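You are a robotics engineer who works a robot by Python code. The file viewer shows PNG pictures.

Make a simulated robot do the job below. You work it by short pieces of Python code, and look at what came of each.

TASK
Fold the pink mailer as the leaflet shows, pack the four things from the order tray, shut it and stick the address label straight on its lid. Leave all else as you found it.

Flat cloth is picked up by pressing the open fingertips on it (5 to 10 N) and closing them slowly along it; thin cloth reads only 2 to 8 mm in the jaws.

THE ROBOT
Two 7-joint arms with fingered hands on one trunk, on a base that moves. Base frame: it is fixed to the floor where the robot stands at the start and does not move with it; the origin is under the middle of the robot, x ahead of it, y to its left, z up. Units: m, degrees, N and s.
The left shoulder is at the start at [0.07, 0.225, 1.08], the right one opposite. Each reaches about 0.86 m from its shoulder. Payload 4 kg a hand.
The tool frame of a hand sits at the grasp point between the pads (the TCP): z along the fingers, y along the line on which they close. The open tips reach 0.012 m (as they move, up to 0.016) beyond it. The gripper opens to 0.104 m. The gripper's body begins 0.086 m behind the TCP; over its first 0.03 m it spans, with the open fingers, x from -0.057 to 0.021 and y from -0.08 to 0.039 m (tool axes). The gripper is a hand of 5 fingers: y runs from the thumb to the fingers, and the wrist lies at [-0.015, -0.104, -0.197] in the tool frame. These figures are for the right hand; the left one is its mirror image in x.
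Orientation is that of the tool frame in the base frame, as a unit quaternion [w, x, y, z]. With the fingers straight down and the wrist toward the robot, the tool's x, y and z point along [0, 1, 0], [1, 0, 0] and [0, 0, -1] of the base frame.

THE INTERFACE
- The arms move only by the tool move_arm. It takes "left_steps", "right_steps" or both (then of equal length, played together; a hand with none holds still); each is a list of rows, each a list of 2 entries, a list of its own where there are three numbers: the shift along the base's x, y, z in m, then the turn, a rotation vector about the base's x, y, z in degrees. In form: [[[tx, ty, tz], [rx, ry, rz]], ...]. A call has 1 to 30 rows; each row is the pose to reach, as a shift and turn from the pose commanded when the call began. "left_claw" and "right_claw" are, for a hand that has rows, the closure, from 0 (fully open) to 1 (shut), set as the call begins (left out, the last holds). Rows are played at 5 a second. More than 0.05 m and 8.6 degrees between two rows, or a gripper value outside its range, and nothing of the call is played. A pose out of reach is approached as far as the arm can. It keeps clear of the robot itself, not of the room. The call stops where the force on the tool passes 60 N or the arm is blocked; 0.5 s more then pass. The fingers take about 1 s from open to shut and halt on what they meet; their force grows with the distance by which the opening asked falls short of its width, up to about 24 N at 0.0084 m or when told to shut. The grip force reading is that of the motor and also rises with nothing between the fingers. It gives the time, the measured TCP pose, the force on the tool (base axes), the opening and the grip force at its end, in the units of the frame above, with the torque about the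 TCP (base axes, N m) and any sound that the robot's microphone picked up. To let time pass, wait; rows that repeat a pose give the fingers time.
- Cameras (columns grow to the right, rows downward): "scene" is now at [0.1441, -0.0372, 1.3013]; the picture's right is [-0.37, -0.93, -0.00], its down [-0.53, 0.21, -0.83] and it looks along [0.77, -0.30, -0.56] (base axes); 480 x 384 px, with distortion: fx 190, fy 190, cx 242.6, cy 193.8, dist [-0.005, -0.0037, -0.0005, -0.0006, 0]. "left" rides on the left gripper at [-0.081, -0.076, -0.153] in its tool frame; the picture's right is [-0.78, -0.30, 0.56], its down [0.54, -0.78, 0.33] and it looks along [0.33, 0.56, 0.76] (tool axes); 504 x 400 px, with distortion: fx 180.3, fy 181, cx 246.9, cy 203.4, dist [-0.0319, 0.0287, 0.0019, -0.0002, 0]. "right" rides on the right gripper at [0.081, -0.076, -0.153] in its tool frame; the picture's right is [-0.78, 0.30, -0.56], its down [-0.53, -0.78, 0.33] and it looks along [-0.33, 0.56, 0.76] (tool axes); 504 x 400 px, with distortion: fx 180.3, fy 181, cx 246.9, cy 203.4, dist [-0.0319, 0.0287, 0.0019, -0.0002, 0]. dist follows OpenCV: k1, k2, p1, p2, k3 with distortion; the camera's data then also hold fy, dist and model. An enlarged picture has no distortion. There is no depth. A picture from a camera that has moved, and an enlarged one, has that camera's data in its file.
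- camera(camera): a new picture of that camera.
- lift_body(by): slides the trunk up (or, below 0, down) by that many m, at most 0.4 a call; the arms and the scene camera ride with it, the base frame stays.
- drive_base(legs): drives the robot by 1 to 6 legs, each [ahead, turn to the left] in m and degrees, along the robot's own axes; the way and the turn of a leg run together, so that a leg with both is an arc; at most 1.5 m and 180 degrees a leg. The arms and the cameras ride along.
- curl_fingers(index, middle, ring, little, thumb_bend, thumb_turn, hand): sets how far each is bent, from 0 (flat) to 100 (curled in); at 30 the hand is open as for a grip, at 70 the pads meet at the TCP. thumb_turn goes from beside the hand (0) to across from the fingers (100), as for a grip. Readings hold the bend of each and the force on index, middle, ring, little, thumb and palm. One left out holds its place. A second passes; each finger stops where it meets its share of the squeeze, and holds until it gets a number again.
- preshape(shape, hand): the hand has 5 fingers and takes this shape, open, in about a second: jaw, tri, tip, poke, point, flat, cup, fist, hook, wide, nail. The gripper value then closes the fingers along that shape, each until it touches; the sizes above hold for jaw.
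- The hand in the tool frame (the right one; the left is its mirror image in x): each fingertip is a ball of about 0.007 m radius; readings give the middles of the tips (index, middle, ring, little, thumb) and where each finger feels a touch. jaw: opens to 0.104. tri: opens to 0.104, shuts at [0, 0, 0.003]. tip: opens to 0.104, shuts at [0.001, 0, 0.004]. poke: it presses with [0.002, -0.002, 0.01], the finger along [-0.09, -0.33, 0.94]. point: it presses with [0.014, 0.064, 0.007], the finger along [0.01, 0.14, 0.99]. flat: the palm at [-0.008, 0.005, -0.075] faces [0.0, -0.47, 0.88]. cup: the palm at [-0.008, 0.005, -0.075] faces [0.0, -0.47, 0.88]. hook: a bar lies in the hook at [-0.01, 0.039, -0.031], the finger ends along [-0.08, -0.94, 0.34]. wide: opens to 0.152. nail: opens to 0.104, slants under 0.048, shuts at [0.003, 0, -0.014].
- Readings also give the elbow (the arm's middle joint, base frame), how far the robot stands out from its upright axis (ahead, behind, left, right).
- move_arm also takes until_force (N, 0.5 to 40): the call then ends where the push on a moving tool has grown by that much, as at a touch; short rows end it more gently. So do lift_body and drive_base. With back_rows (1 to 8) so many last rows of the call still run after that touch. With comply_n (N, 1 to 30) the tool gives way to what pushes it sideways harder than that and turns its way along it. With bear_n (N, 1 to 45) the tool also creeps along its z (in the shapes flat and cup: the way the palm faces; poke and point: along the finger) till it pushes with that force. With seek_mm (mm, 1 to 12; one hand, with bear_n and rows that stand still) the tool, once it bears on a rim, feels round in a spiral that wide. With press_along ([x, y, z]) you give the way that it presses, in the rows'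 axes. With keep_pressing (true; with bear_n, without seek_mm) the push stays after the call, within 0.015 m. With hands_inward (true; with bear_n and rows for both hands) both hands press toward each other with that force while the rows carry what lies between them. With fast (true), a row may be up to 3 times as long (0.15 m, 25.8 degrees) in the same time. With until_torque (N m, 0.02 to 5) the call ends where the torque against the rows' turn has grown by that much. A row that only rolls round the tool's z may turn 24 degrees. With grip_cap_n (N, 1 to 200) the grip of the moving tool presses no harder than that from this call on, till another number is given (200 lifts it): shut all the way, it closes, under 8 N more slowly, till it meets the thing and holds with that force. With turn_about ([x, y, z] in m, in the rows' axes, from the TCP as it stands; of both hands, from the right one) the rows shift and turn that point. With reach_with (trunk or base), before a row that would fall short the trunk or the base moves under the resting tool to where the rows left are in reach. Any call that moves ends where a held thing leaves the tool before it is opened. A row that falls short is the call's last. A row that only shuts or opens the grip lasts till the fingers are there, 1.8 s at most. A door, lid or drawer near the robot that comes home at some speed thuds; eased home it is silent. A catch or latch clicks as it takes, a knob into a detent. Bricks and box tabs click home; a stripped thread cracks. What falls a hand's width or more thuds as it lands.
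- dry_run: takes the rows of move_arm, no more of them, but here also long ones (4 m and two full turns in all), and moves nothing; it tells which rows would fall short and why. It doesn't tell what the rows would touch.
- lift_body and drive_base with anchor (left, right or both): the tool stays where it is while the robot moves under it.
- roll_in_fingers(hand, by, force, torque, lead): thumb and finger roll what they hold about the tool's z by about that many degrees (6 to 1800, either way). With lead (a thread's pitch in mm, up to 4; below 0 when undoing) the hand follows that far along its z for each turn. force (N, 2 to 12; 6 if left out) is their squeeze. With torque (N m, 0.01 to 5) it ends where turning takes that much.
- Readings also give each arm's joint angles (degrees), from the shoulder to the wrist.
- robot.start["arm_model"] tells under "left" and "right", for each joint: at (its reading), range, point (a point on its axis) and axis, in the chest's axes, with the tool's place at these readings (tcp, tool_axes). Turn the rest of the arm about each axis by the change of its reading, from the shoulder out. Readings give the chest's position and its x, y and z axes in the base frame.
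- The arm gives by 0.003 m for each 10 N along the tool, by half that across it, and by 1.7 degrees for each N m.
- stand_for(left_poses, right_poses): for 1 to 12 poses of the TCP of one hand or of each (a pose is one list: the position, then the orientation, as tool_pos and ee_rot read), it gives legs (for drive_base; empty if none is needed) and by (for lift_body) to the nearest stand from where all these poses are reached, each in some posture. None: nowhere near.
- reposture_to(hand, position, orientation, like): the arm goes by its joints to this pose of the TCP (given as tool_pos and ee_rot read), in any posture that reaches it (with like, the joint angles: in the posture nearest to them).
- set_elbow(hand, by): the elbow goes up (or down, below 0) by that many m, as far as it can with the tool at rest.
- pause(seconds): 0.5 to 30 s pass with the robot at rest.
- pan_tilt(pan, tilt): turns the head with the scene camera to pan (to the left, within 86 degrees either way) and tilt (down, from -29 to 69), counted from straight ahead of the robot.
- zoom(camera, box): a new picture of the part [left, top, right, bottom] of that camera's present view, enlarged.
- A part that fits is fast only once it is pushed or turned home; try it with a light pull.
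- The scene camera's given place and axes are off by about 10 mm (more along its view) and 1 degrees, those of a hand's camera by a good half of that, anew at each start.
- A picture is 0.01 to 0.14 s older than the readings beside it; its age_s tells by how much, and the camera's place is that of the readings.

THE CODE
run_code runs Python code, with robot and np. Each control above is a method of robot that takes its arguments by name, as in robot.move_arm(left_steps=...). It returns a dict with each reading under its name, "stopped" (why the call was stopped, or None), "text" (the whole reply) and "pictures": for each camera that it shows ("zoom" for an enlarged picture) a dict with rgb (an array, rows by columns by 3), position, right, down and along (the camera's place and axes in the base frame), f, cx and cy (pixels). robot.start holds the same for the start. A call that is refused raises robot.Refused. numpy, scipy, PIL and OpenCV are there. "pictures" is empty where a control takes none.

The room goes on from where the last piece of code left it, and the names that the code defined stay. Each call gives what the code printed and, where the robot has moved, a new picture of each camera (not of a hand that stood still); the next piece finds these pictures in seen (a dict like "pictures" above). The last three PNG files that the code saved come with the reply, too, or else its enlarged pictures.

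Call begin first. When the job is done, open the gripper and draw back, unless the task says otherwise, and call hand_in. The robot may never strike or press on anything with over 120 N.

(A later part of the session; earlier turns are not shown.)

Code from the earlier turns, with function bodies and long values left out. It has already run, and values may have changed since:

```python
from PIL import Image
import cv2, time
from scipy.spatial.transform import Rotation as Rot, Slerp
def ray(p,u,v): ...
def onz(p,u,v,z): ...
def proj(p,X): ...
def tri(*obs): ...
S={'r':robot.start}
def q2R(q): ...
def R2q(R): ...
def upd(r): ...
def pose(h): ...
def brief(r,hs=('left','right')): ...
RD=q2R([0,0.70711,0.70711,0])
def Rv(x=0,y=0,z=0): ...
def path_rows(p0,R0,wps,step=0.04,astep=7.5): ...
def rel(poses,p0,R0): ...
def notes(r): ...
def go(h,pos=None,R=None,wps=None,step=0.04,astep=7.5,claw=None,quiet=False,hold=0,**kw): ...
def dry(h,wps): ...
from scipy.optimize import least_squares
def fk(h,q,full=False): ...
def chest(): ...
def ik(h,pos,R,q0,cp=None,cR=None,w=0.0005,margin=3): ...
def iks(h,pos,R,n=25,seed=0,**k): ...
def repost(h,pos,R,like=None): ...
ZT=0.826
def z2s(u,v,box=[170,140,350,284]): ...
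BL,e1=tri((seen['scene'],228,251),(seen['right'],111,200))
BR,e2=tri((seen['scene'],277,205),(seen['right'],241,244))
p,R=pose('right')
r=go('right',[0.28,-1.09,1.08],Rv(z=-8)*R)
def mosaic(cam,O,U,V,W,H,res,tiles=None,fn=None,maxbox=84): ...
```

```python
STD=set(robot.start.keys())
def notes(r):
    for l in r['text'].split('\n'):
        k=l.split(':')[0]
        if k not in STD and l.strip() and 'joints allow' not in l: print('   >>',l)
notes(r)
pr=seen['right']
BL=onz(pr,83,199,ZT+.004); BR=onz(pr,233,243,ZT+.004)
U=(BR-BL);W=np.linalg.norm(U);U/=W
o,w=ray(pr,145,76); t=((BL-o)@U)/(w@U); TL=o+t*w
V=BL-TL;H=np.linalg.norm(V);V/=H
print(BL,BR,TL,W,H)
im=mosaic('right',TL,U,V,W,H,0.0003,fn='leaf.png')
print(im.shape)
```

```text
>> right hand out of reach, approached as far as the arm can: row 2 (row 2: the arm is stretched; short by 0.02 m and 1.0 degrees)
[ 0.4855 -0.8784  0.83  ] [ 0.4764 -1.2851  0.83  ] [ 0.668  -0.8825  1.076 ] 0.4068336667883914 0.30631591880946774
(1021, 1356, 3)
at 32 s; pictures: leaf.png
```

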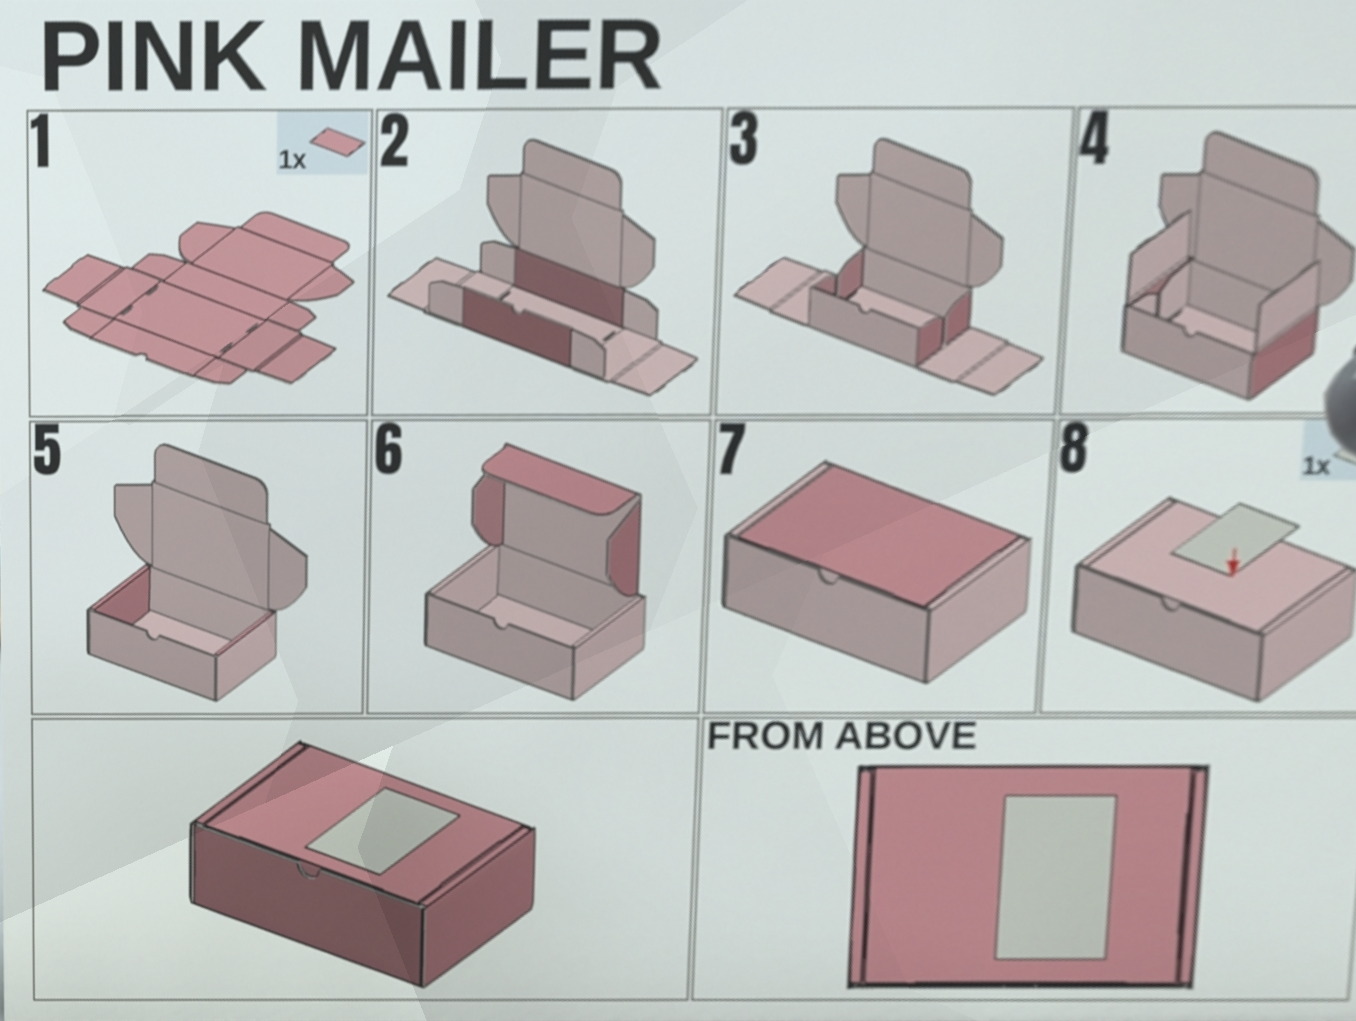

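```python
def rb(x,y,z):
    X,Y,H=S['r']['robot x, y, heading']; return Rv(z=H).apply([x,y,0])+[X,Y,z]
def RH(): return Rv(z=S['r']['robot x, y, heading'][2])
r=go('right',rb(0.55,-0.25,1.12),RH()*Rv(y=-30)*RD)
r=go('left',rb(0.55,0.25,1.12),RH()*Rv(y=-30)*RD)
r=upd(robot.drive_base(legs=[[0,73.3]])); brief(r); notes(r); print(r['robot x, y, heading'])
r=upd(robot.pan_tilt(pan=0,tilt=52))
```

```text
t 35.7 stopped: None
  right [-0.059  -0.8466  1.1222] [0.257 0.959 0.113 0.033] F [-0.2, 0.5, -0.3] w 0.1037 ff [0.0, 0.0, 0.1, 0.1, 0.0, 0.0]
t 36.5 stopped: None
  left [ 0.4272 -0.7329  1.1206] [0.257 0.96  0.11  0.032] F [-0.2, -0.1, 0.0] w 0.1038 ff [0.0, 0.0, 0.1, 0.1, 0.0, 0.0]
t 40.4 stopped: None
  left [ 0.6215 -0.0381  1.1211] [0.188 0.704 0.661 0.179] F [0.2, -0.7, 0.8] w 0.1038 ff [0.0, 0.1, 0.1, 0.0, 0.1, 0.0]
  right [ 0.5934 -0.5368  1.1236] [0.186 0.703 0.663 0.179] F [-0.3, -0.7, -0.4] w 0.1037 ff [0.0, 0.0, 0.1, 0.0, 0.1, 0.1]
[0.0605, -0.2515, -3.2]
at 42 s; pictures: scene, right, left
```

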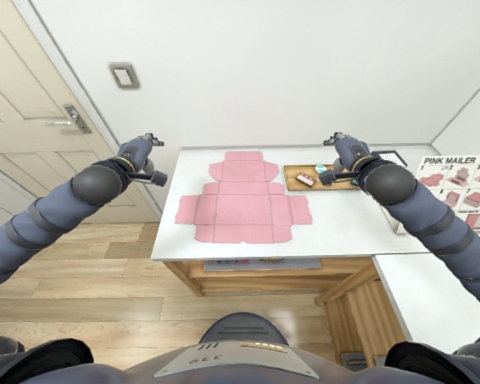

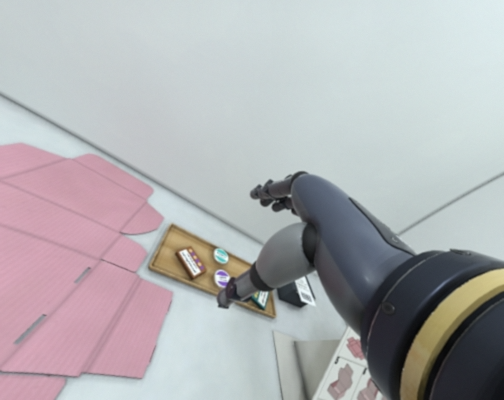

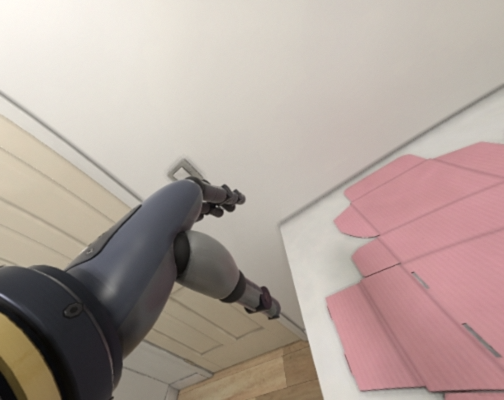

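```python
from PIL import ImageDraw
def top(cam,x0,x1,y0,y1,z,res,fn,grid=0.05,maxbox=84):
    im=mosaic(cam,[x1,y1,z],[0,-1,0],[-1,0,0],y1-y0,x1-x0,res,maxbox=maxbox)
    I=Image.fromarray(im); d=ImageDraw.Draw(I)
    if grid:
        for x in np.arange(np.ceil(x0/grid)*grid,x1,grid):
            for y in np.arange(np.ceil(y0/grid)*grid,y1,grid):
                u,v=(y1-y)/res,(x1-x)/res; d.line([u-3,v,u+3,v],fill=(0,0,255)); d.line([u,v-3,u,v+3],fill=(0,0,255))
            d.text((2,(x1-x)/res-5),'%.2f'%x,fill=(0,0,255))
        for y in np.arange(np.ceil(y0/grid)*grid,y1,grid): d.text(((y1-y)/res-12,2),'%.2f'%y,fill=(0,0,255))
    I.save(fn); return im
im=top('scene',0.42,1.08,-0.62,0.06,ZT+.002,0.0005,'top_s.png')
```

```text
at 42 s; pictures: top_s.png
```

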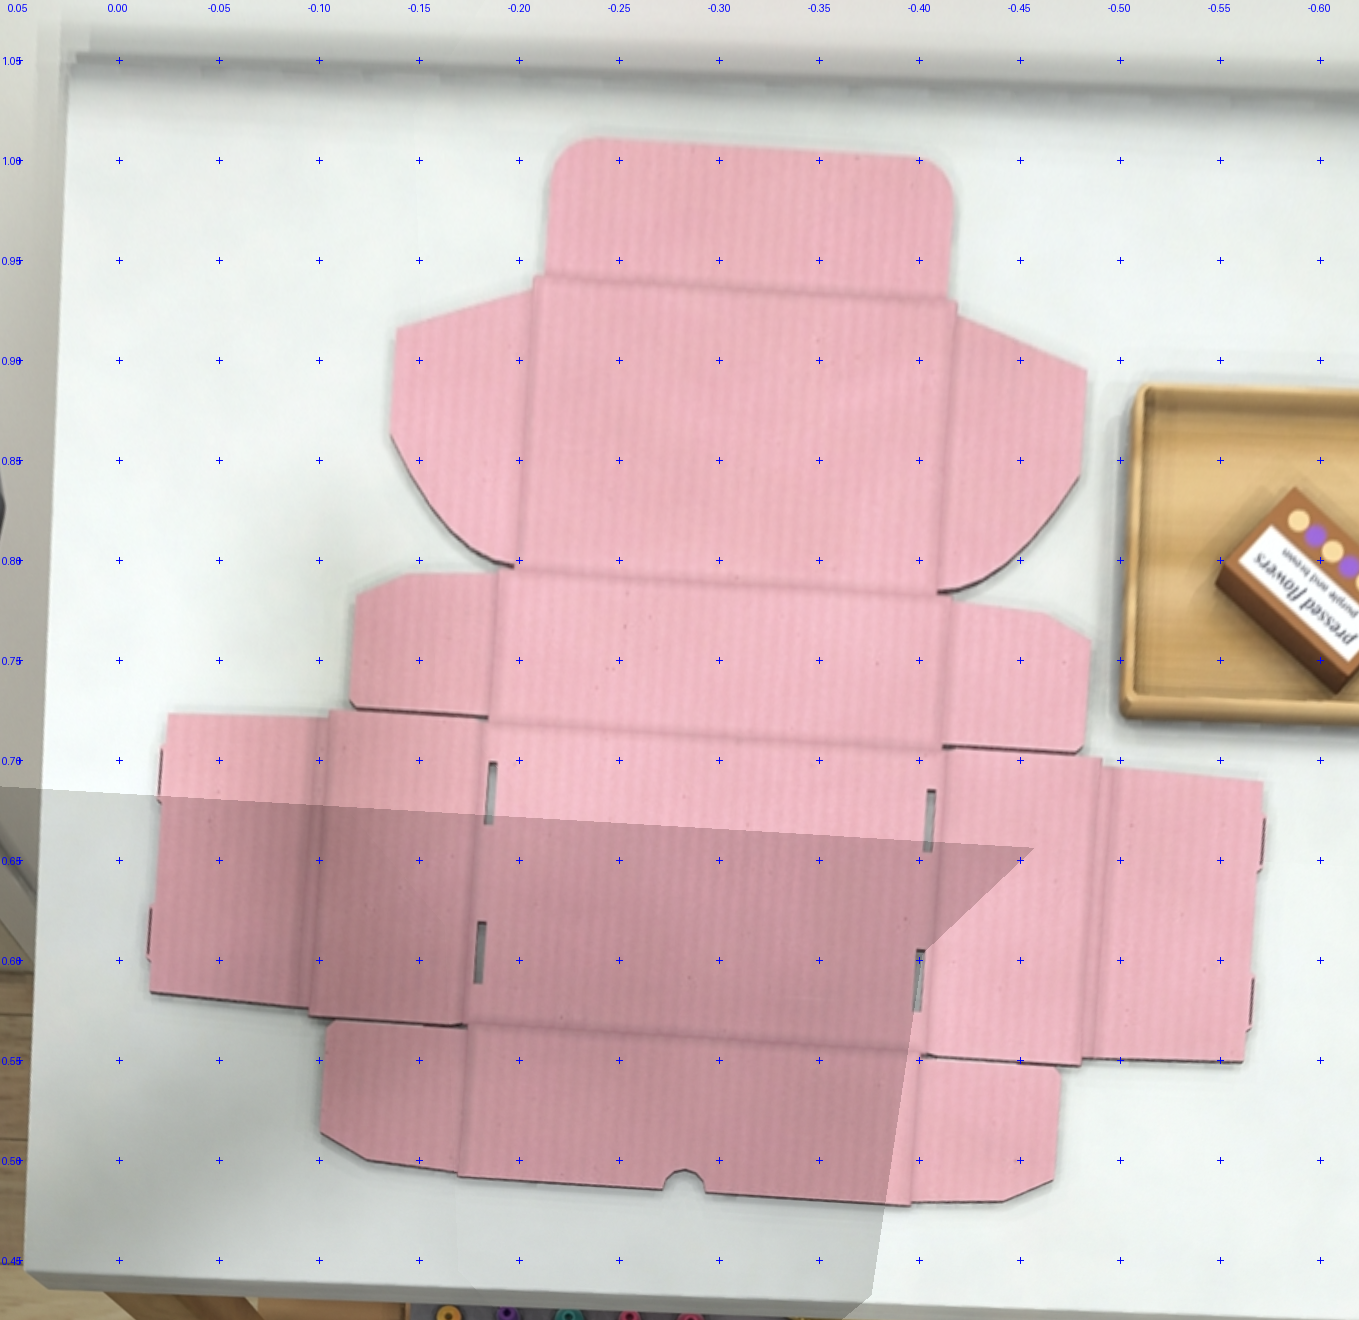

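```python
t0=time.time()
r=robot.zoom(camera='right',box=[90,290,190,370])
r=robot.zoom(camera='left',box=[310,260,430,400])
r=robot.zoom(camera='scene',box=[170,190,250,254])
print(time.time()-t0)
```

```text
1.2268528938293457
at 42 s; pictures: 067_zoom.png, 068_zoom.png, 069_zoom.png
```

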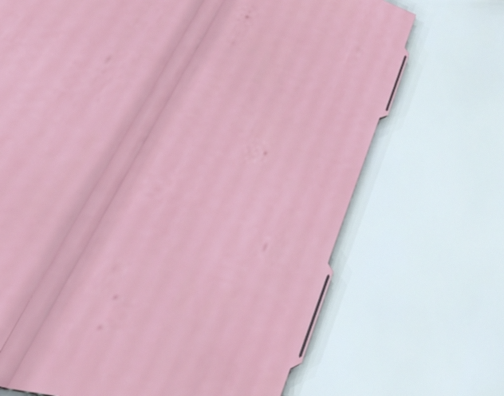

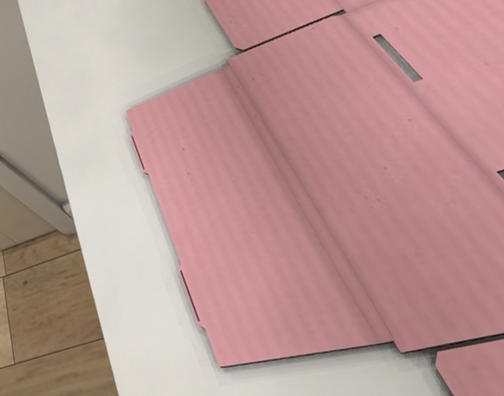

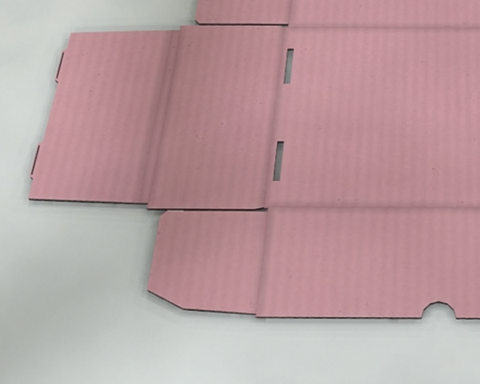

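```python
REF=im.copy()
FE=dict(sL_f=(150,992),sL_b=(168,714),oL_f=(309,1016),oL_b=(330,711),eFL1=(320,1133),fL=(458,1176),notch=(684,1172),fR=(911,1205),eFR1=(1053,1180),oR_f=(1081,1065),sR_f=(1243,1062),sR_b=(1263,782),oR_b=(1102,758),
 eBR=(1091,640),eBL=(357,595),dL=(397,328),dR=(1087,370),tL=(565,148),tR=(942,170),lidL=(534,277),lidR=(957,303),slFL=(480,952),slBL=(491,793),slFR=(919,980),slBR=(930,821))
def ref_xy(u,v): return np.array([1.08-(v+.5)*.0005,0.06-(u+.5)*.0005,ZT+.002])
def pink(a):
    a=cv2.GaussianBlur(a.astype(np.float32),(0,0),0.8); s=(a[...,0]-a[...,1])/(a[...,0]+a[...,1]+20)
    return s
def pinkn(a):
    s=pink(a); lo,hi=np.percentile(s,[2,90]); return np.clip(((s-lo)/(hi-lo+1e-6)-.25)/.5,0,1).astype(np.float32)
HM=np.array([(245,183),(300,165),(335,175),(400,230),(504,258),(504,400),(360,400),(335,315),(313,275),(270,295),(222,315),(210,295),(252,258),(277,222),(262,215),(245,200)],np.float32)
def masked(cam,uv,m=6):
    if cam=='scene': return False
    u,v=uv
    if cam=='left': u=494-u
    return cv2.pointPolygonTest(HM,(float(u),float(v)),True)>-m
def zwarp(z,X):
    D=X-z['position']; d=D@z['along']
    mx=(z['f']*(D@z['right'])/d+z['cx']).astype(np.float32); my=(z['f']*(D@z['down'])/d+z['cy']).astype(np.float32)
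    zh,zw=z['rgb'].shape[:2]
    ok=(mx>=0)&(mx<=zw-1)&(my>=0)&(my<=zh-1)&(d>0)
    return cv2.remap(np.ascontiguousarray(z['rgb']).astype(np.uint8),mx,my,cv2.INTER_LINEAR),ok
def zoom_at(cam,uv,bw,full):
    Hh,Ww=full['rgb'].shape[:2]; bh=bw*Hh/Ww
    l=np.clip(uv[0]-bw/2,0,Ww-bw); t=np.clip(uv[1]-bh/2,0,Hh-bh)
    return robot.zoom(camera=cam,box=[float(l),float(t),float(l+bw),float(t+bh)])['pictures']['zoom']
OBS=[]
def observe(cam):
    full=robot.camera(camera=cam)['pictures'][cam]; Hh,Ww=full['rgb'].shape[:2]
    Rc=np.array([full['right'],full['down'],full['along']]).T; n=0; zs=[]
    for k,(u,v) in FE.items():
        X0=ref_xy(u,v)
        if (X0-full['position'])@full['along']<0.05: continue
        uv=proj(full,X0)[0]
        if not(10<uv[0]<Ww-10 and 10<uv[1]<Hh-10) or masked(cam,uv,12): continue
        g=np.arange(-70,71)*.0005; X=X0+g[None,:,None]*np.array([0,-1,0])+g[:,None,None]*np.array([-1,0,0])
        pa=None
        for z in zs:
            a,ok=zwarp(z,X)
            if ok.all(): pa=a;break
        if pa is None:
            z=zoom_at(cam,uv,110 if cam!='scene' else 84,full); zs.append(z); pa,ok=zwarp(z,X)
            if ok[20:-20,20:-20].mean()<1: continue
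        hw=40 if k.startswith('sl') else 24; hx=12 if k.startswith('sl') else 24
        T=pinkn(REF[v-hw:v+hw+1,u-hx:u+hx+1]); A=pinkn(pa)
        m=cv2.matchTemplate(A,T,cv2.TM_CCOEFF_NORMED); _,sc,_,(a,b)=cv2.minMaxLoc(m)
        if sc<0.85 or a in(0,m.shape[1]-1) or b in(0,m.shape[0]-1): continue
        da=(m[b,a-1]-m[b,a+1])/(2*(m[b,a-1]-2*m[b,a]+m[b,a+1])); db=(m[b-1,a]-m[b+1,a])/(2*(m[b-1,a]-2*m[b,a]+m[b+1,a]))
        Xo=X0+np.array([-(b+db+hw-70),-(a+da+hx-70),0])*.0005
        d=Xo-full['position']; d/=np.linalg.norm(d)
        OBS.append((cam,k,np.array(full['position']),Rc,Rc.T@d)); n+=1
    print(cam,n,'features')
for c in ('scene','right','left'): observe(c)
def mir(pos,rz,ry,rx=0):
    pass
for (x,y,z,rz,ry) in [(0.56,0.2,1.02,0,-10),(0.62,0.17,0.98,35,-20)]:
    r=go('right',rb(x,-y,z),RH()*Rv(z=rz)*Rv(y=ry)*RD)
    r=go('left',rb(x,y,z),RH()*Rv(z=-rz)*Rv(y=ry)*RD)
    observe('right');observe('left')
Image.fromarray(np.zeros((8,8,3),np.uint8)).save('n.png')
```

```text
scene 25 features
right 9 features
left 9 features
t 42.8 stopped: None
  right [ 0.6067 -0.4835  1.0196] [0.061 0.725 0.683 0.06 ] F [-0.1, 0.0, -0.3] w 0.1037 ff [0.1, 0.0, 0.0, 0.0, 0.0, 0.0]
t 43.8 stopped: None
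  left [ 0.6326 -0.0849  1.0195] [0.061 0.726 0.682 0.058] F [-1.5, -0.4, 0.5] w 0.1038 ff [0.1, 0.1, 0.0, 0.0, 0.0, 0.0]
right 14 features
left 14 features
t 45.3 stopped: None
  right [ 0.6711 -0.4574  0.9803] [0.085 0.478 0.861 0.15 ] F [-0.1, -0.5, 0.4] w 0.1037 ff [0.0, 0.1, 0.0, 0.0, 0.1, 0.1]
t 46.9 stopped: None
  left [ 0.6877 -0.1183  0.9782] [0.156 0.885 0.433 0.072] F [-0.2, -0.6, 0.5] w 0.1038 ff [0.0, 0.0, 0.0, 0.0, 0.1, 0.0]
right 10 features
left 9 features
at 47 s; pictures: scene, right, left, n.png
```

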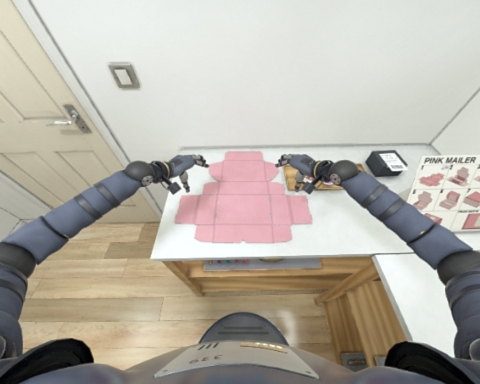

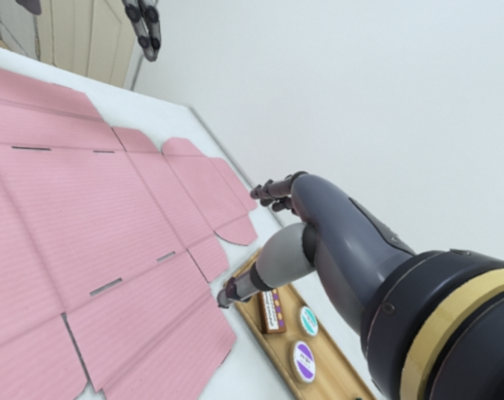

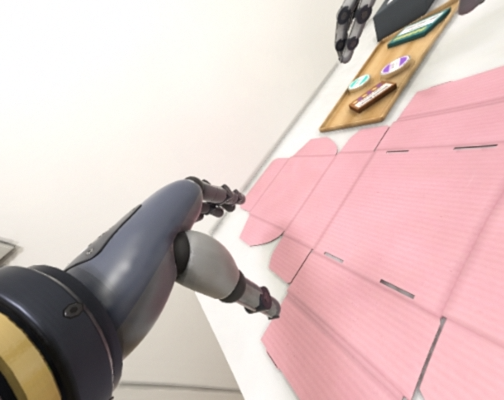

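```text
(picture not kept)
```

```python
for (x,y,z,rz,ry) in [(0.52,0.24,0.99,65,-5),(0.47,0.16,0.96,0,-15)]:
    r=go('right',rb(x,-y,z),RH()*Rv(z=rz)*Rv(y=ry)*RD)
    r=go('left',rb(x,y,z),RH()*Rv(z=-rz)*Rv(y=ry)*RD)
    observe('right');observe('left')
r=go('right',rb(0.5,-0.36,1.05),RH()*Rv(z=20)*Rv(y=-10)*RD)
r=go('left',rb(0.5,0.36,1.05),RH()*Rv(z=-20)*Rv(y=-10)*RD)
observe('right');observe('left')
r=upd(robot.lift_body(by=-0.1,anchor='both')); brief(r); notes(r); print(r['chest position'])
observe('scene')
keys=list(FE); cams=['scene','left','right']
def ba():
    def f(x):
        res=[]
        X=x[18:].reshape(-1,3)
        for cam,k,o,Rc,d in OBS:
            c=x[6*cams.index(cam):][:6]
            o2=o+Rc@c[:3]; w=Rc@Rot.from_rotvec(c[3:]).apply(d); D=X[keys.index(k)]-o2
            res.append((D-(D@w)*w)/0.0006)
        res.append(x[:18]/np.tile([.008]*3+[.015]*3,3))
        return np.concatenate(res)
    x0=np.r_[np.zeros(18),np.array([ref_xy(*FE[k]) for k in keys]).ravel()]
    s=least_squares(f,x0,loss='soft_l1',x_scale=0.001); return s
s=ba(); print(len(OBS),np.sqrt(np.mean(s.fun**2))*0.6,'mm')
CAL={c:s.x[6*i:6*i+6] for i,c in enumerate(cams)}
for c in cams: print(c,CAL[c][:3],np.degrees(CAL[c][3:]))
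FX={k:s.x[18+3*i:21+3*i] for i,k in enumerate(keys)}
for k in keys: print(k,FX[k],sum(o[1]==k for o in OBS))
Image.fromarray(np.zeros((8,8,3),np.uint8)).save('n.png')
```

```text
t 48.5 stopped: None
  right [ 0.5664 -0.5216  0.9885] [0.01  0.246 0.968 0.044] F [-1.2, -0.5, 0.6] w 0.1037 ff [0.0, 0.0, 0.1, 0.0, 0.0, 0.0]
t 50.6 stopped: None
  left [ 0.5946 -0.0405  0.9908] [0.047 0.981 0.187 0.009] F [0.1, 0.0, 0.5] w 0.1038 ff [0.0, 0.0, 0.0, 0.0, 0.0, 0.0]
right 15 features
left 8 features
t 52.9 stopped: None
  right [ 0.5208 -0.4385  0.9604] [0.094 0.722 0.68  0.089] F [0.6, -0.1, 0.6] w 0.1037 ff [0.1, 0.0, 0.1, 0.0, 0.1, 0.1]
t 55.0 stopped: None
  left [ 0.5387 -0.1201  0.9604] [0.095 0.72  0.682 0.087] F [0.3, 0.0, -0.8] w 0.1038 ff [0.0, 0.0, 0.0, 0.0, 0.0, 0.0]
right 12 features
left 11 features
t 57.2 stopped: None
  right [ 0.5386 -0.6395  1.0485] [0.054 0.595 0.799 0.072] F [0.2, -0.9, -0.2] w 0.1037 ff [0.1, 0.1, 0.1, 0.0, 0.1, 0.0]
t 59.0 stopped: None
  left [0.579  0.0808 1.0476] [0.073 0.833 0.546 0.05 ] F [-0.5, -0.5, -0.1] w 0.1038 ff [0.0, 0.0, 0.0, 0.0, 0.0, 0.0]
right 17 features
left 13 features
t 61.1 stopped: None
  left [0.5793 0.0803 1.0481] [0.073 0.833 0.546 0.05 ] F [-0.9, -1.0, -0.3] w 0.1038 ff [0.0, 0.1, 0.0, 0.0, 0.0, 0.0]
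  right [ 0.5385 -0.6387  1.0482] [0.055 0.595 0.799 0.072] F [0.4, -0.2, 0.5] w 0.1037 ff [0.0, 0.1, 0.0, 0.0, 0.0, 0.1]
[0.0595, -0.2555, 1.2012]
scene 25 features
191 2.2406097783112804 mm
scene [ 0.0061  0.0014 -0.0035] [-0.0763 -0.6453 -0.1301]
left [ 0.0029 -0.001   0.005 ] [ 0.6103 -0.6296  0.0932]
right [-0.003   0.0028 -0.0005] [-0.2608  0.0011  0.121 ]
sL_f [ 0.5877 -0.0059  0.8138] 6
sL_b [ 0.7299 -0.0142  0.814 ] 8
oL_f [ 0.576  -0.0877  0.8137] 7
oL_b [ 0.7321 -0.0969  0.8135] 11
eFL1 [ 0.5161 -0.0938  0.8137] 7
fL [ 0.495  -0.1637  0.8119] 5
notch [ 0.4972 -0.2806  0.8125] 4
fR [ 0.4769 -0.3958  0.8235] 5
eFR1 [ 0.4935 -0.4697  0.8148] 5
oR_f [ 0.5397 -0.4898  0.8123] 6
sR_f [ 0.5272 -0.5513  0.8608] 5
sR_b [ 0.7089 -0.5888  0.8148] 7
oR_b [ 0.7087 -0.4924  0.8146] 6
eBR [ 0.7682 -0.4856  0.8152] 7
eBL [ 0.791  -0.1108  0.8144] 11
dL [ 0.927  -0.1301  0.8146] 11
dR [ 0.9063 -0.4825  0.8147] 8
tL [ 1.0193 -0.2156  0.8146] 10
tR [ 1.0077 -0.4076  0.815 ] 8
lidL [ 0.9541 -0.2     0.8139] 10
lidR [ 0.9424 -0.4159  0.8134] 10
slFL [ 0.6091 -0.175   0.8139] 7
slBL [ 0.6906 -0.18    0.8139] 10
slFR [ 0.5963 -0.4001  0.8135] 7
slBR [ 0.6773 -0.4049  0.8133] 10
at 61 s; pictures: scene, right, left, n.png
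```

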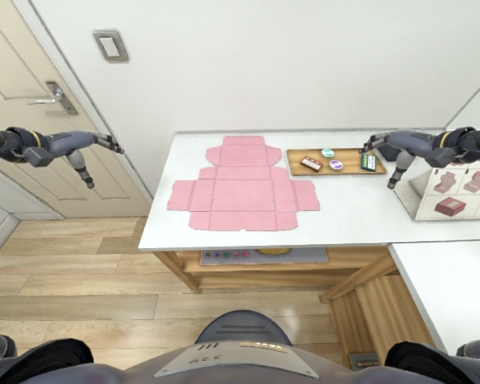

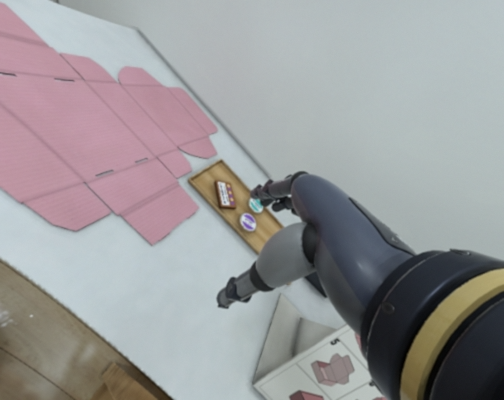

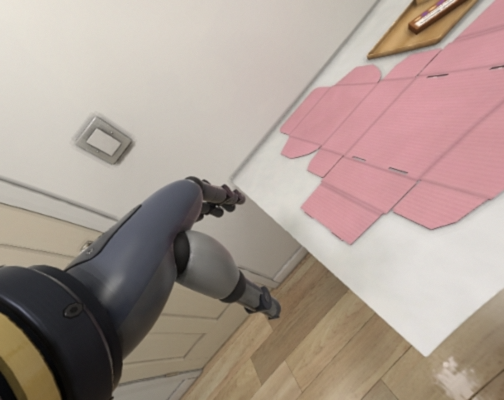

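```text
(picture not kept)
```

```python
OBS0=list(OBS)
def resid(ob,X):
    cam,k,o,Rc,d=ob; c=CAL[cam]; o2=o+Rc@c[:3]; w=Rc@Rot.from_rotvec(c[3:]).apply(d); D=X-o2; return np.linalg.norm(D-(D@w)*w)
def flat(ob):
    cam,k,o,Rc,d=ob; c=CAL[cam]; o2=o+Rc@c[:3]; w=Rc@Rot.from_rotvec(c[3:]).apply(d); return o2+w*(0.814-o2[2])/w[2]
ref={}
for ob in OBS0:
    if ob[1] not in ref: ref[ob[1]]=flat(ob)
OBS=[ob for ob in OBS0 if resid(ob,ref[ob[1]])<0.005]
s=ba(); print(len(OBS),np.sqrt(np.mean(s.fun**2))*0.6,'mm')
CAL={c:s.x[6*i:6*i+6] for i,c in enumerate(cams)}
for c in cams: print(c,CAL[c][:3],np.degrees(CAL[c][3:]))
FX={k:s.x[18+3*i:21+3*i] for i,k in enumerate(keys)}
for k in keys: print(k,FX[k],sum(o[1]==k for o in OBS))
# calibrated picture access
def fix(p,cam,base=None):
    b=base or p
    Rc=np.array([b['right'],b['down'],b['along']]).T; c=CAL[cam]
    dR=Rc@Rot.from_rotvec(c[3:]).as_matrix()@Rc.T
    q=dict(p); q['position']=np.array(p['position'])+Rc@c[:3]
    for k in('right','down','along'): q[k]=dR@np.array(p[k])
    q['raw']=b; q['cam']=cam
    return q
def pic(cam): return fix(robot.camera(camera=cam)['pictures'][cam],cam)
def zoomc(cam,box,full): return fix(robot.zoom(camera=cam,box=[float(a) for a in box])['pictures']['zoom'],cam,full['raw'])
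def look(cam,X,half=0.1,full=None):
    full=full or pic(cam); uv=proj(full,X)[0]; Hh,Ww=full['rgb'].shape[:2]
    d=(np.array(X)-full['position'])@full['along']
    bw=min(Ww,max(60,2*half*full['f']/d)); bh=bw*Hh/Ww
    l=np.clip(uv[0]-bw/2,0,Ww-bw); t=np.clip(uv[1]-bh/2,0,Hh-bh)
    return zoomc(cam,[l,t,l+bw,t+bh],full)
def mosaic(cam,O,U,V,W,H,res,fn=None,maxbox=84):
    full=pic(cam)
    w,h=int(W/res),int(H/res)
    uu,vv=np.meshgrid((np.arange(w)+.5)*res,(np.arange(h)+.5)*res)
    X=np.array(O)+uu[...,None]*np.array(U)+vv[...,None]*np.array(V)
    Hh,Ww=full['rgb'].shape[:2]
    sub=X[::8,::8].reshape(-1,3); uv=proj(full,sub)
    ok=(uv[:,0]>0)&(uv[:,0]<Ww)&(uv[:,1]>0)&(uv[:,1]<Hh)&((sub-full['position'])@full['along']>0.02)
    uv=uv[ok]
    out=np.zeros((h,w,3),np.uint8); best=np.full((h,w),-1.)
    bw=maxbox; bh=maxbox*Hh/Ww
    x0,x1,y0,y1=uv[:,0].min(),uv[:,0].max(),uv[:,1].min(),uv[:,1].max()
    nx=max(1,int(np.ceil((x1-x0-bw*.15)/(bw*.8)))); ny=max(1,int(np.ceil((y1-y0-bh*.15)/(bh*.8))))
    for cx in (np.linspace(x0+bw*.42,x1-bw*.42,nx) if nx>1 else [(x0+x1)/2]):
        for cy in (np.linspace(y0+bh*.42,y1-bh*.42,ny) if ny>1 else [(y0+y1)/2]):
            l=np.clip(cx-bw/2,0,Ww-bw); t=np.clip(cy-bh/2,0,Hh-bh)
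            if not ((uv[:,0]>l)&(uv[:,0]<l+bw)&(uv[:,1]>t)&(uv[:,1]<t+bh)).any(): continue
            z=zoomc(cam,[l,t,l+bw,t+bh],full)
            D=X-z['position']; d=D@z['along']
            mx=(z['f']*(D@z['right'])/d+z['cx']).astype(np.float32); my=(z['f']*(D@z['down'])/d+z['cy']).astype(np.float32)
            zh,zw=z['rgb'].shape[:2]
            sc=np.minimum(np.minimum(mx,zw-1-mx),np.minimum(my,zh-1-my)); sc[d<0]=-1
            im=cv2.remap(np.ascontiguousarray(z['rgb']).astype(np.uint8),mx,my,cv2.INTER_LINEAR)
            m=(sc>best)&(sc>=0); out[m]=im[m]; best[m]=sc[m]
    if fn: Image.fromarray(out).save(fn)
    return out
ZT=0.812
INIT=top('scene',0.42,1.08,-1.08,0.08,0.814,0.0008,'init_all.png')
im=top('scene',0.45,1.05,-0.61,0.01,0.814,0.0004,'top_s.png',grid=0)
```

```text
178 0.5184540456987607 mm
scene [ 0.0045  0.0022 -0.0029] [-0.0351 -0.5398 -0.1266]
left [ 0.0031 -0.0007  0.005 ] [ 0.6317 -0.6324  0.1024]
right [-0.0033  0.0034 -0.0008] [-0.2624  0.02    0.1445]
sL_f [ 0.5877 -0.0059  0.8134] 6
sL_b [ 0.7299 -0.0142  0.8136] 8
oL_f [ 0.576  -0.0876  0.8133] 7
oL_b [ 0.7321 -0.0968  0.8131] 11
eFL1 [ 0.516  -0.0937  0.8133] 7
fL [ 0.4951 -0.1636  0.8114] 5
notch [ 0.4972 -0.2804  0.8119] 4
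fR [ 0.4817 -0.3972  0.8112] 4
eFR1 [ 0.4942 -0.4693  0.8123] 4
oR_f [ 0.5514 -0.4821  0.8155] 2
sR_f [ 0.1906 -0.2674  1.4967] 1
sR_b [ 0.7096 -0.59    0.8143] 5
oR_b [ 0.7085 -0.4924  0.8143] 6
eBR [ 0.768  -0.4857  0.8148] 7
eBL [ 0.791  -0.1108  0.8139] 11
dL [ 0.9272 -0.1302  0.8141] 11
dR [ 0.9063 -0.4827  0.8143] 8
tL [ 1.0193 -0.2158  0.8143] 10
tR [ 1.0079 -0.4078  0.8146] 8
lidL [ 0.9541 -0.2002  0.8136] 10
lidR [ 0.9419 -0.4161  0.8132] 9
slFL [ 0.6089 -0.1749  0.8137] 7
slBL [ 0.6905 -0.18    0.8135] 10
slFR [ 0.5962 -0.4     0.8126] 7
slBR [ 0.6772 -0.405   0.8126] 10
at 61 s; pictures: init_all.png, top_s.png
```

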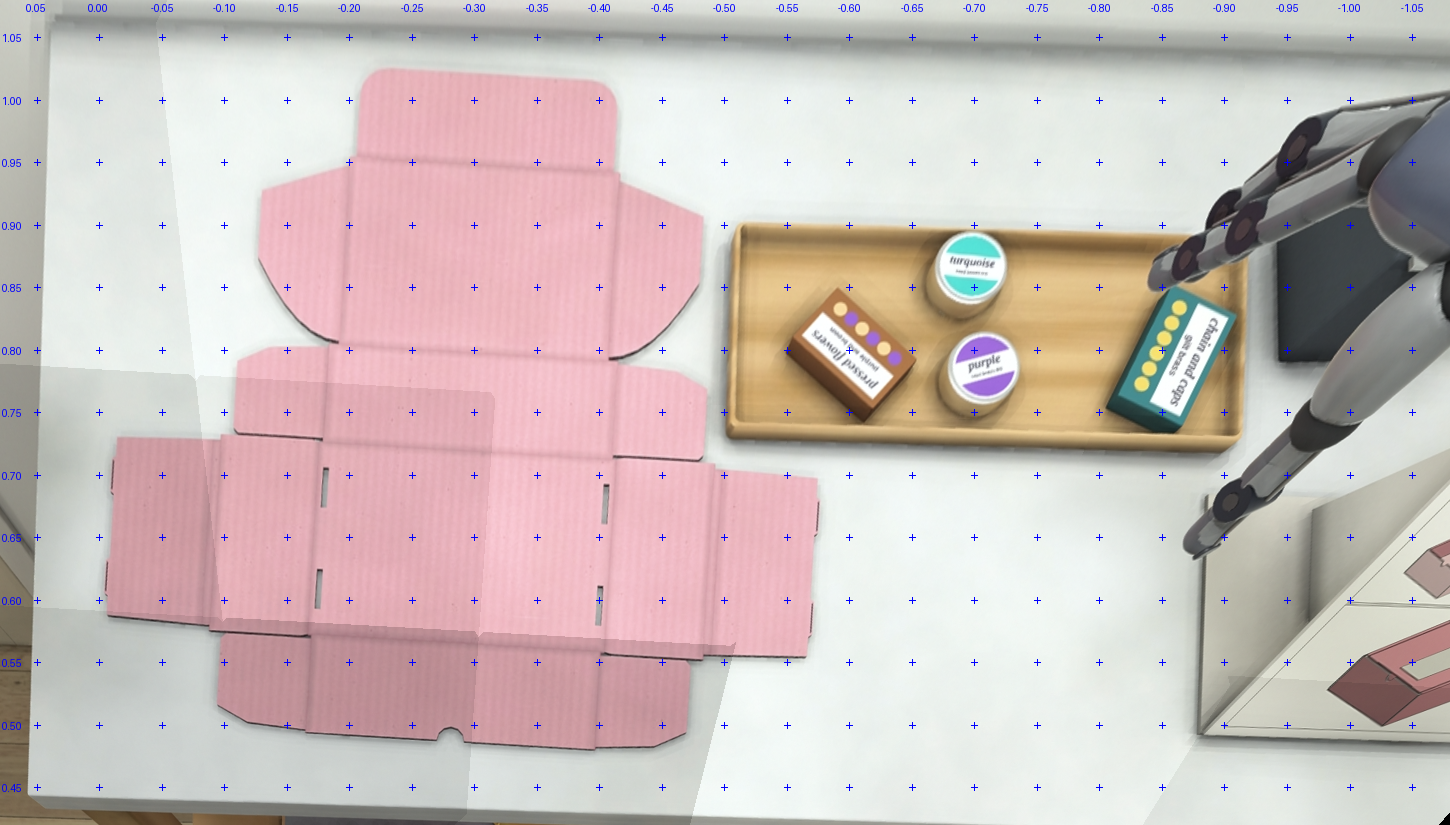

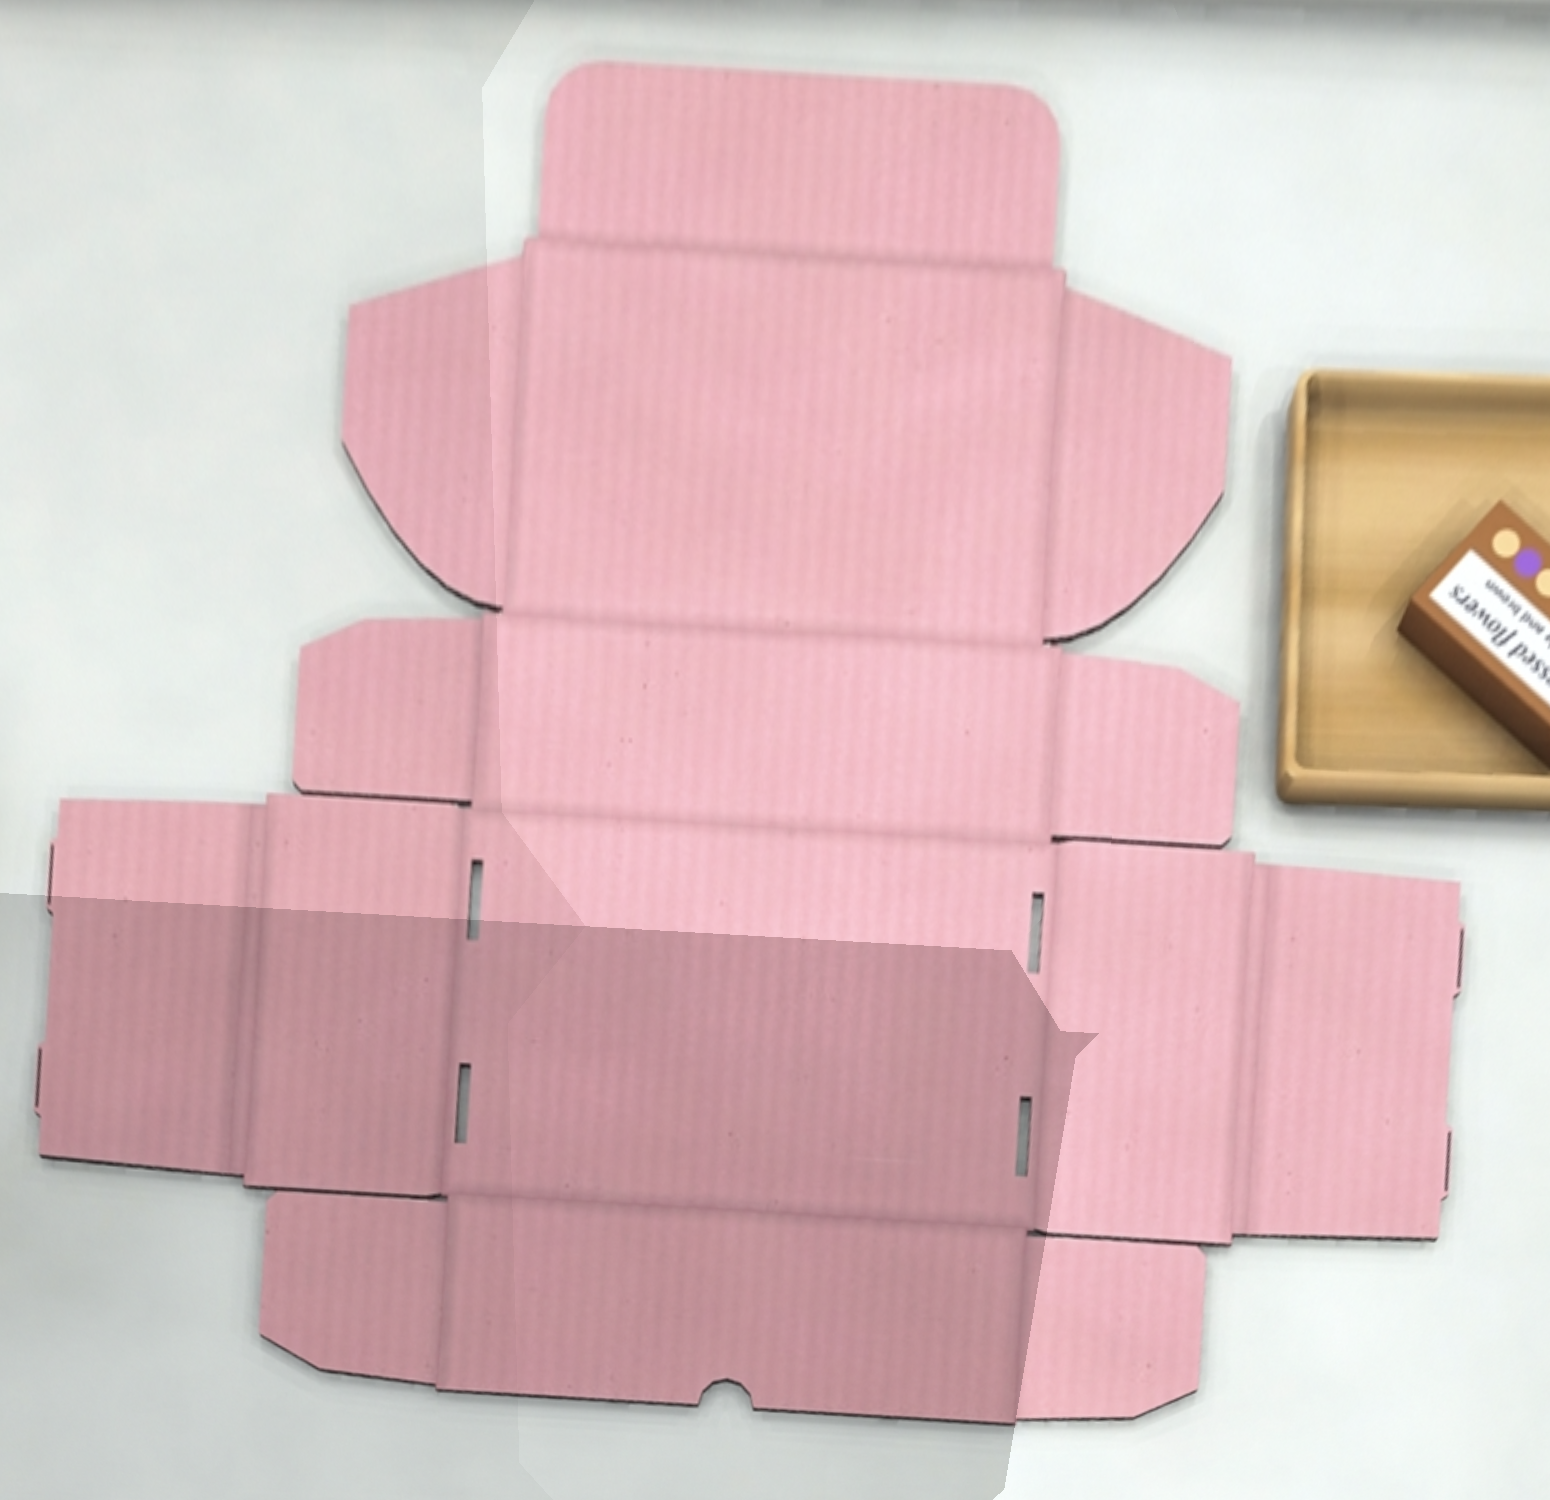

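```python
BOX=dict(c=np.array([0.6428,-0.2899,ZT]),a=-3.37)
def B(X,Y,Z=0.): return BOX['c']+Rv(z=BOX['a']).apply([X,Y,Z])
def Bi(P): return Rv(z=-BOX['a']).apply(np.array(P)-BOX['c'])
def RB(): return Rv(z=BOX['a'])
for n,(u,v) in dict(fcrL=(449,1194),fcrR=(1025,1228),bcrL=(473,806),bcrR=(1050,840),fL=(438,1388),fR=(1014,1421),eF1=(320,1367),eF2=(261,1333),eF3=(267,1200),eF4=(275,1191),oLf=(245,1184),oLb=(268,794),sLf=(41,1154),sLb=(61,799),sLf0=(244,1173),tab1=(38,1047),tab2=(35,1110),cr1=(243,1010),cr2=(257,1010),scr=(453,1000),
   lcrL=(501,611),lcrR=(1045,642),lidL=(527,238),lidR=(1065,270),dL0=(520,259),dL1=(351,305),dL2=(343,438),dL3=(385,520),dL4=(440,580),dcr=(520,420),tL=(540,238),tL2=(548,105),tL3=(595,62),tcr=(800,256),eB1=(363,621),eB2=(302,647),eB3=(295,780),notch=(725,1379),slot=(457,1141),slot2=(470,1064)).items():
    print(n,Bi([1.05-(v+.5)*.0004,0.01-(u+.5)*.0004,ZT])[:2],end='; ')
print()
r=go('right',rb(0.5,-0.06,1.05),RH()*Rv(z=90)*Rv(y=-20)*RD)
print(r['right_joint angles'])
def shape(h,s):
    r=upd(robot.preshape(shape=s,hand=h)); print(h,s,r[h+'_bend'],r[h+'_fingertips'],r[h+'_width']); return r
def curl(h,**k):
    r=upd(robot.curl_fingers(hand=h,**k)); print(h,r[h+'_bend'],r[h+'_fingertips'],r[h+'_finger forces']); return r
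def tipsW(h):
    p,R=pose(h); return p+R.apply(np.array(S['r'][h+'_fingertips']))
def sheet(ims,fn,cols=3):
    h=max(i.shape[0] for i in ims);w=max(i.shape[1] for i in ims);n=len(ims);rows=(n+cols-1)//cols
    o=np.zeros((rows*h,min(n,cols)*w,3),np.uint8)
    for k,i in enumerate(ims): o[k//cols*h:k//cols*h+i.shape[0],k%cols*w:k%cols*w+i.shape[1]]=i
    Image.fromarray(o).save(fn)
ims=[]
for s_ in ('jaw','point','poke','flat','tip','nail'):
    shape('right',s_); p,R=pose('right'); ims.append(look('scene',p+R.apply([0,0,-0.05]),0.13)['rgb'])
sheet(ims,'shapes.png')
```

```text
fcrL [-0.0775  0.1157]; fcrR [-0.0776 -0.1151]; bcrL [0.078  0.1153]; bcrR [ 0.0779 -0.1159]; fL [-0.1553  0.1156]; fR [-0.1549 -0.1152]; eF1 [-0.1497  0.1632]; eF2 [-0.1375  0.1875]; eF3 [-0.0842  0.1883]; eF4 [-0.0804  0.1853]; oLf [-0.0783  0.1974]; oLb [0.0779 0.1974]; sLf [-0.0712  0.2796]; sLb [0.0711 0.28  ]; sLf0 [-0.074   0.1981]; tab1 [-0.0285  0.2833]; tab2 [-0.0537  0.283 ]; cr1 [-0.0089  0.2023]; cr2 [-0.0086  0.1967]; scr [0.     0.1187]; lcrL [0.1565 0.1087]; lcrR [ 0.1569 -0.1093]; lidL [0.306  0.1071]; lidR [ 0.3059 -0.1085]; dL0 [0.2975 0.1094]; dL1 [0.2751 0.1758]; dL2 [0.2218 0.1758]; dL3 [0.1901 0.1571]; dL4 [0.1674 0.1338]; dcr [0.2332 0.1056]; tL [0.3063 0.1019]; tL2 [0.3596 0.1018]; tL3 [0.3779 0.0841]; tcr [ 0.3053 -0.0024]; eB1 [0.1492 0.1636]; eB2 [0.1374 0.1873]; eB3 [0.0842 0.187 ]; notch [-0.1449  0.0012]; slot [-0.0562  0.1138]; slot2 [-0.0251  0.1104]; 
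t 64.2 stopped: None
  right [ 0.5563 -0.3412  1.0506] [0.005 0.028 0.985 0.173] F [0.1, -0.5, -0.1] w 0.1037 ff [0.1, 0.1, 0.0, 0.0, 0.0, 0.1]
[55.8, 35.1, -40.9, 99.2, 101.6, -75.2, -40.0]
right jaw [30.0, 30.0, 30.0, 30.0, 30.0, 97.0] [[0.0068, 0.0585, 0.003], [-0.011, 0.0591, 0.0046], [-0.0275, 0.0602, 0.0002], [-0.043, 0.0567, -0.0196], [0.0002, -0.0583, 0.0026]] 0.1037
right point [27.0, 96.0, 96.0, 97.0, 100.0, 59.0] [[0.0136, 0.0618, 0.0012], [-0.0099, -0.0078, -0.052], [-0.0254, -0.0109, -0.057], [-0.0386, -0.0095, -0.0622], [0.0193, 0.0337, -0.0269]] 0.0
right poke [72.0, 91.0, 93.0, 92.0, 100.0, 86.0] [[0.0022, -0.0051, 0.001], [-0.009, -0.0031, -0.0452], [-0.0251, -0.0069, -0.0524], [-0.0372, -0.0086, -0.0559], [0.0161, 0.0048, -0.0368]] 0.0
right flat [4.0, 2.0, 4.0, 17.0, 34.0, 23.0] [[0.0101, 0.091, -0.0178], [-0.0104, 0.1038, -0.0163], [-0.0364, 0.0926, -0.0192], [-0.0548, 0.0656, -0.027], [0.0432, 0.0544, -0.0453]] 0.0
right tip [31.0, 92.0, 91.0, 92.0, 32.0, 87.0] [[0.0009, 0.059, 0.0025], [-0.0086, -0.0034, -0.045], [-0.0249, -0.0074, -0.0484], [-0.0372, -0.0092, -0.0552], [0.0092, -0.0529, 0.0033]] 0.0935
right nail [31.0, 93.0, 95.0, 96.0, 30.0, 97.0] [[0.001, 0.0581, 0.0016], [-0.0087, -0.0025, -0.0472], [-0.0249, -0.007, -0.0552], [-0.0356, -0.0076, -0.0609], [0.0009, -0.0588, 0.0028]] 0.0973
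at 73 s; pictures: scene, right, shapes.png
```

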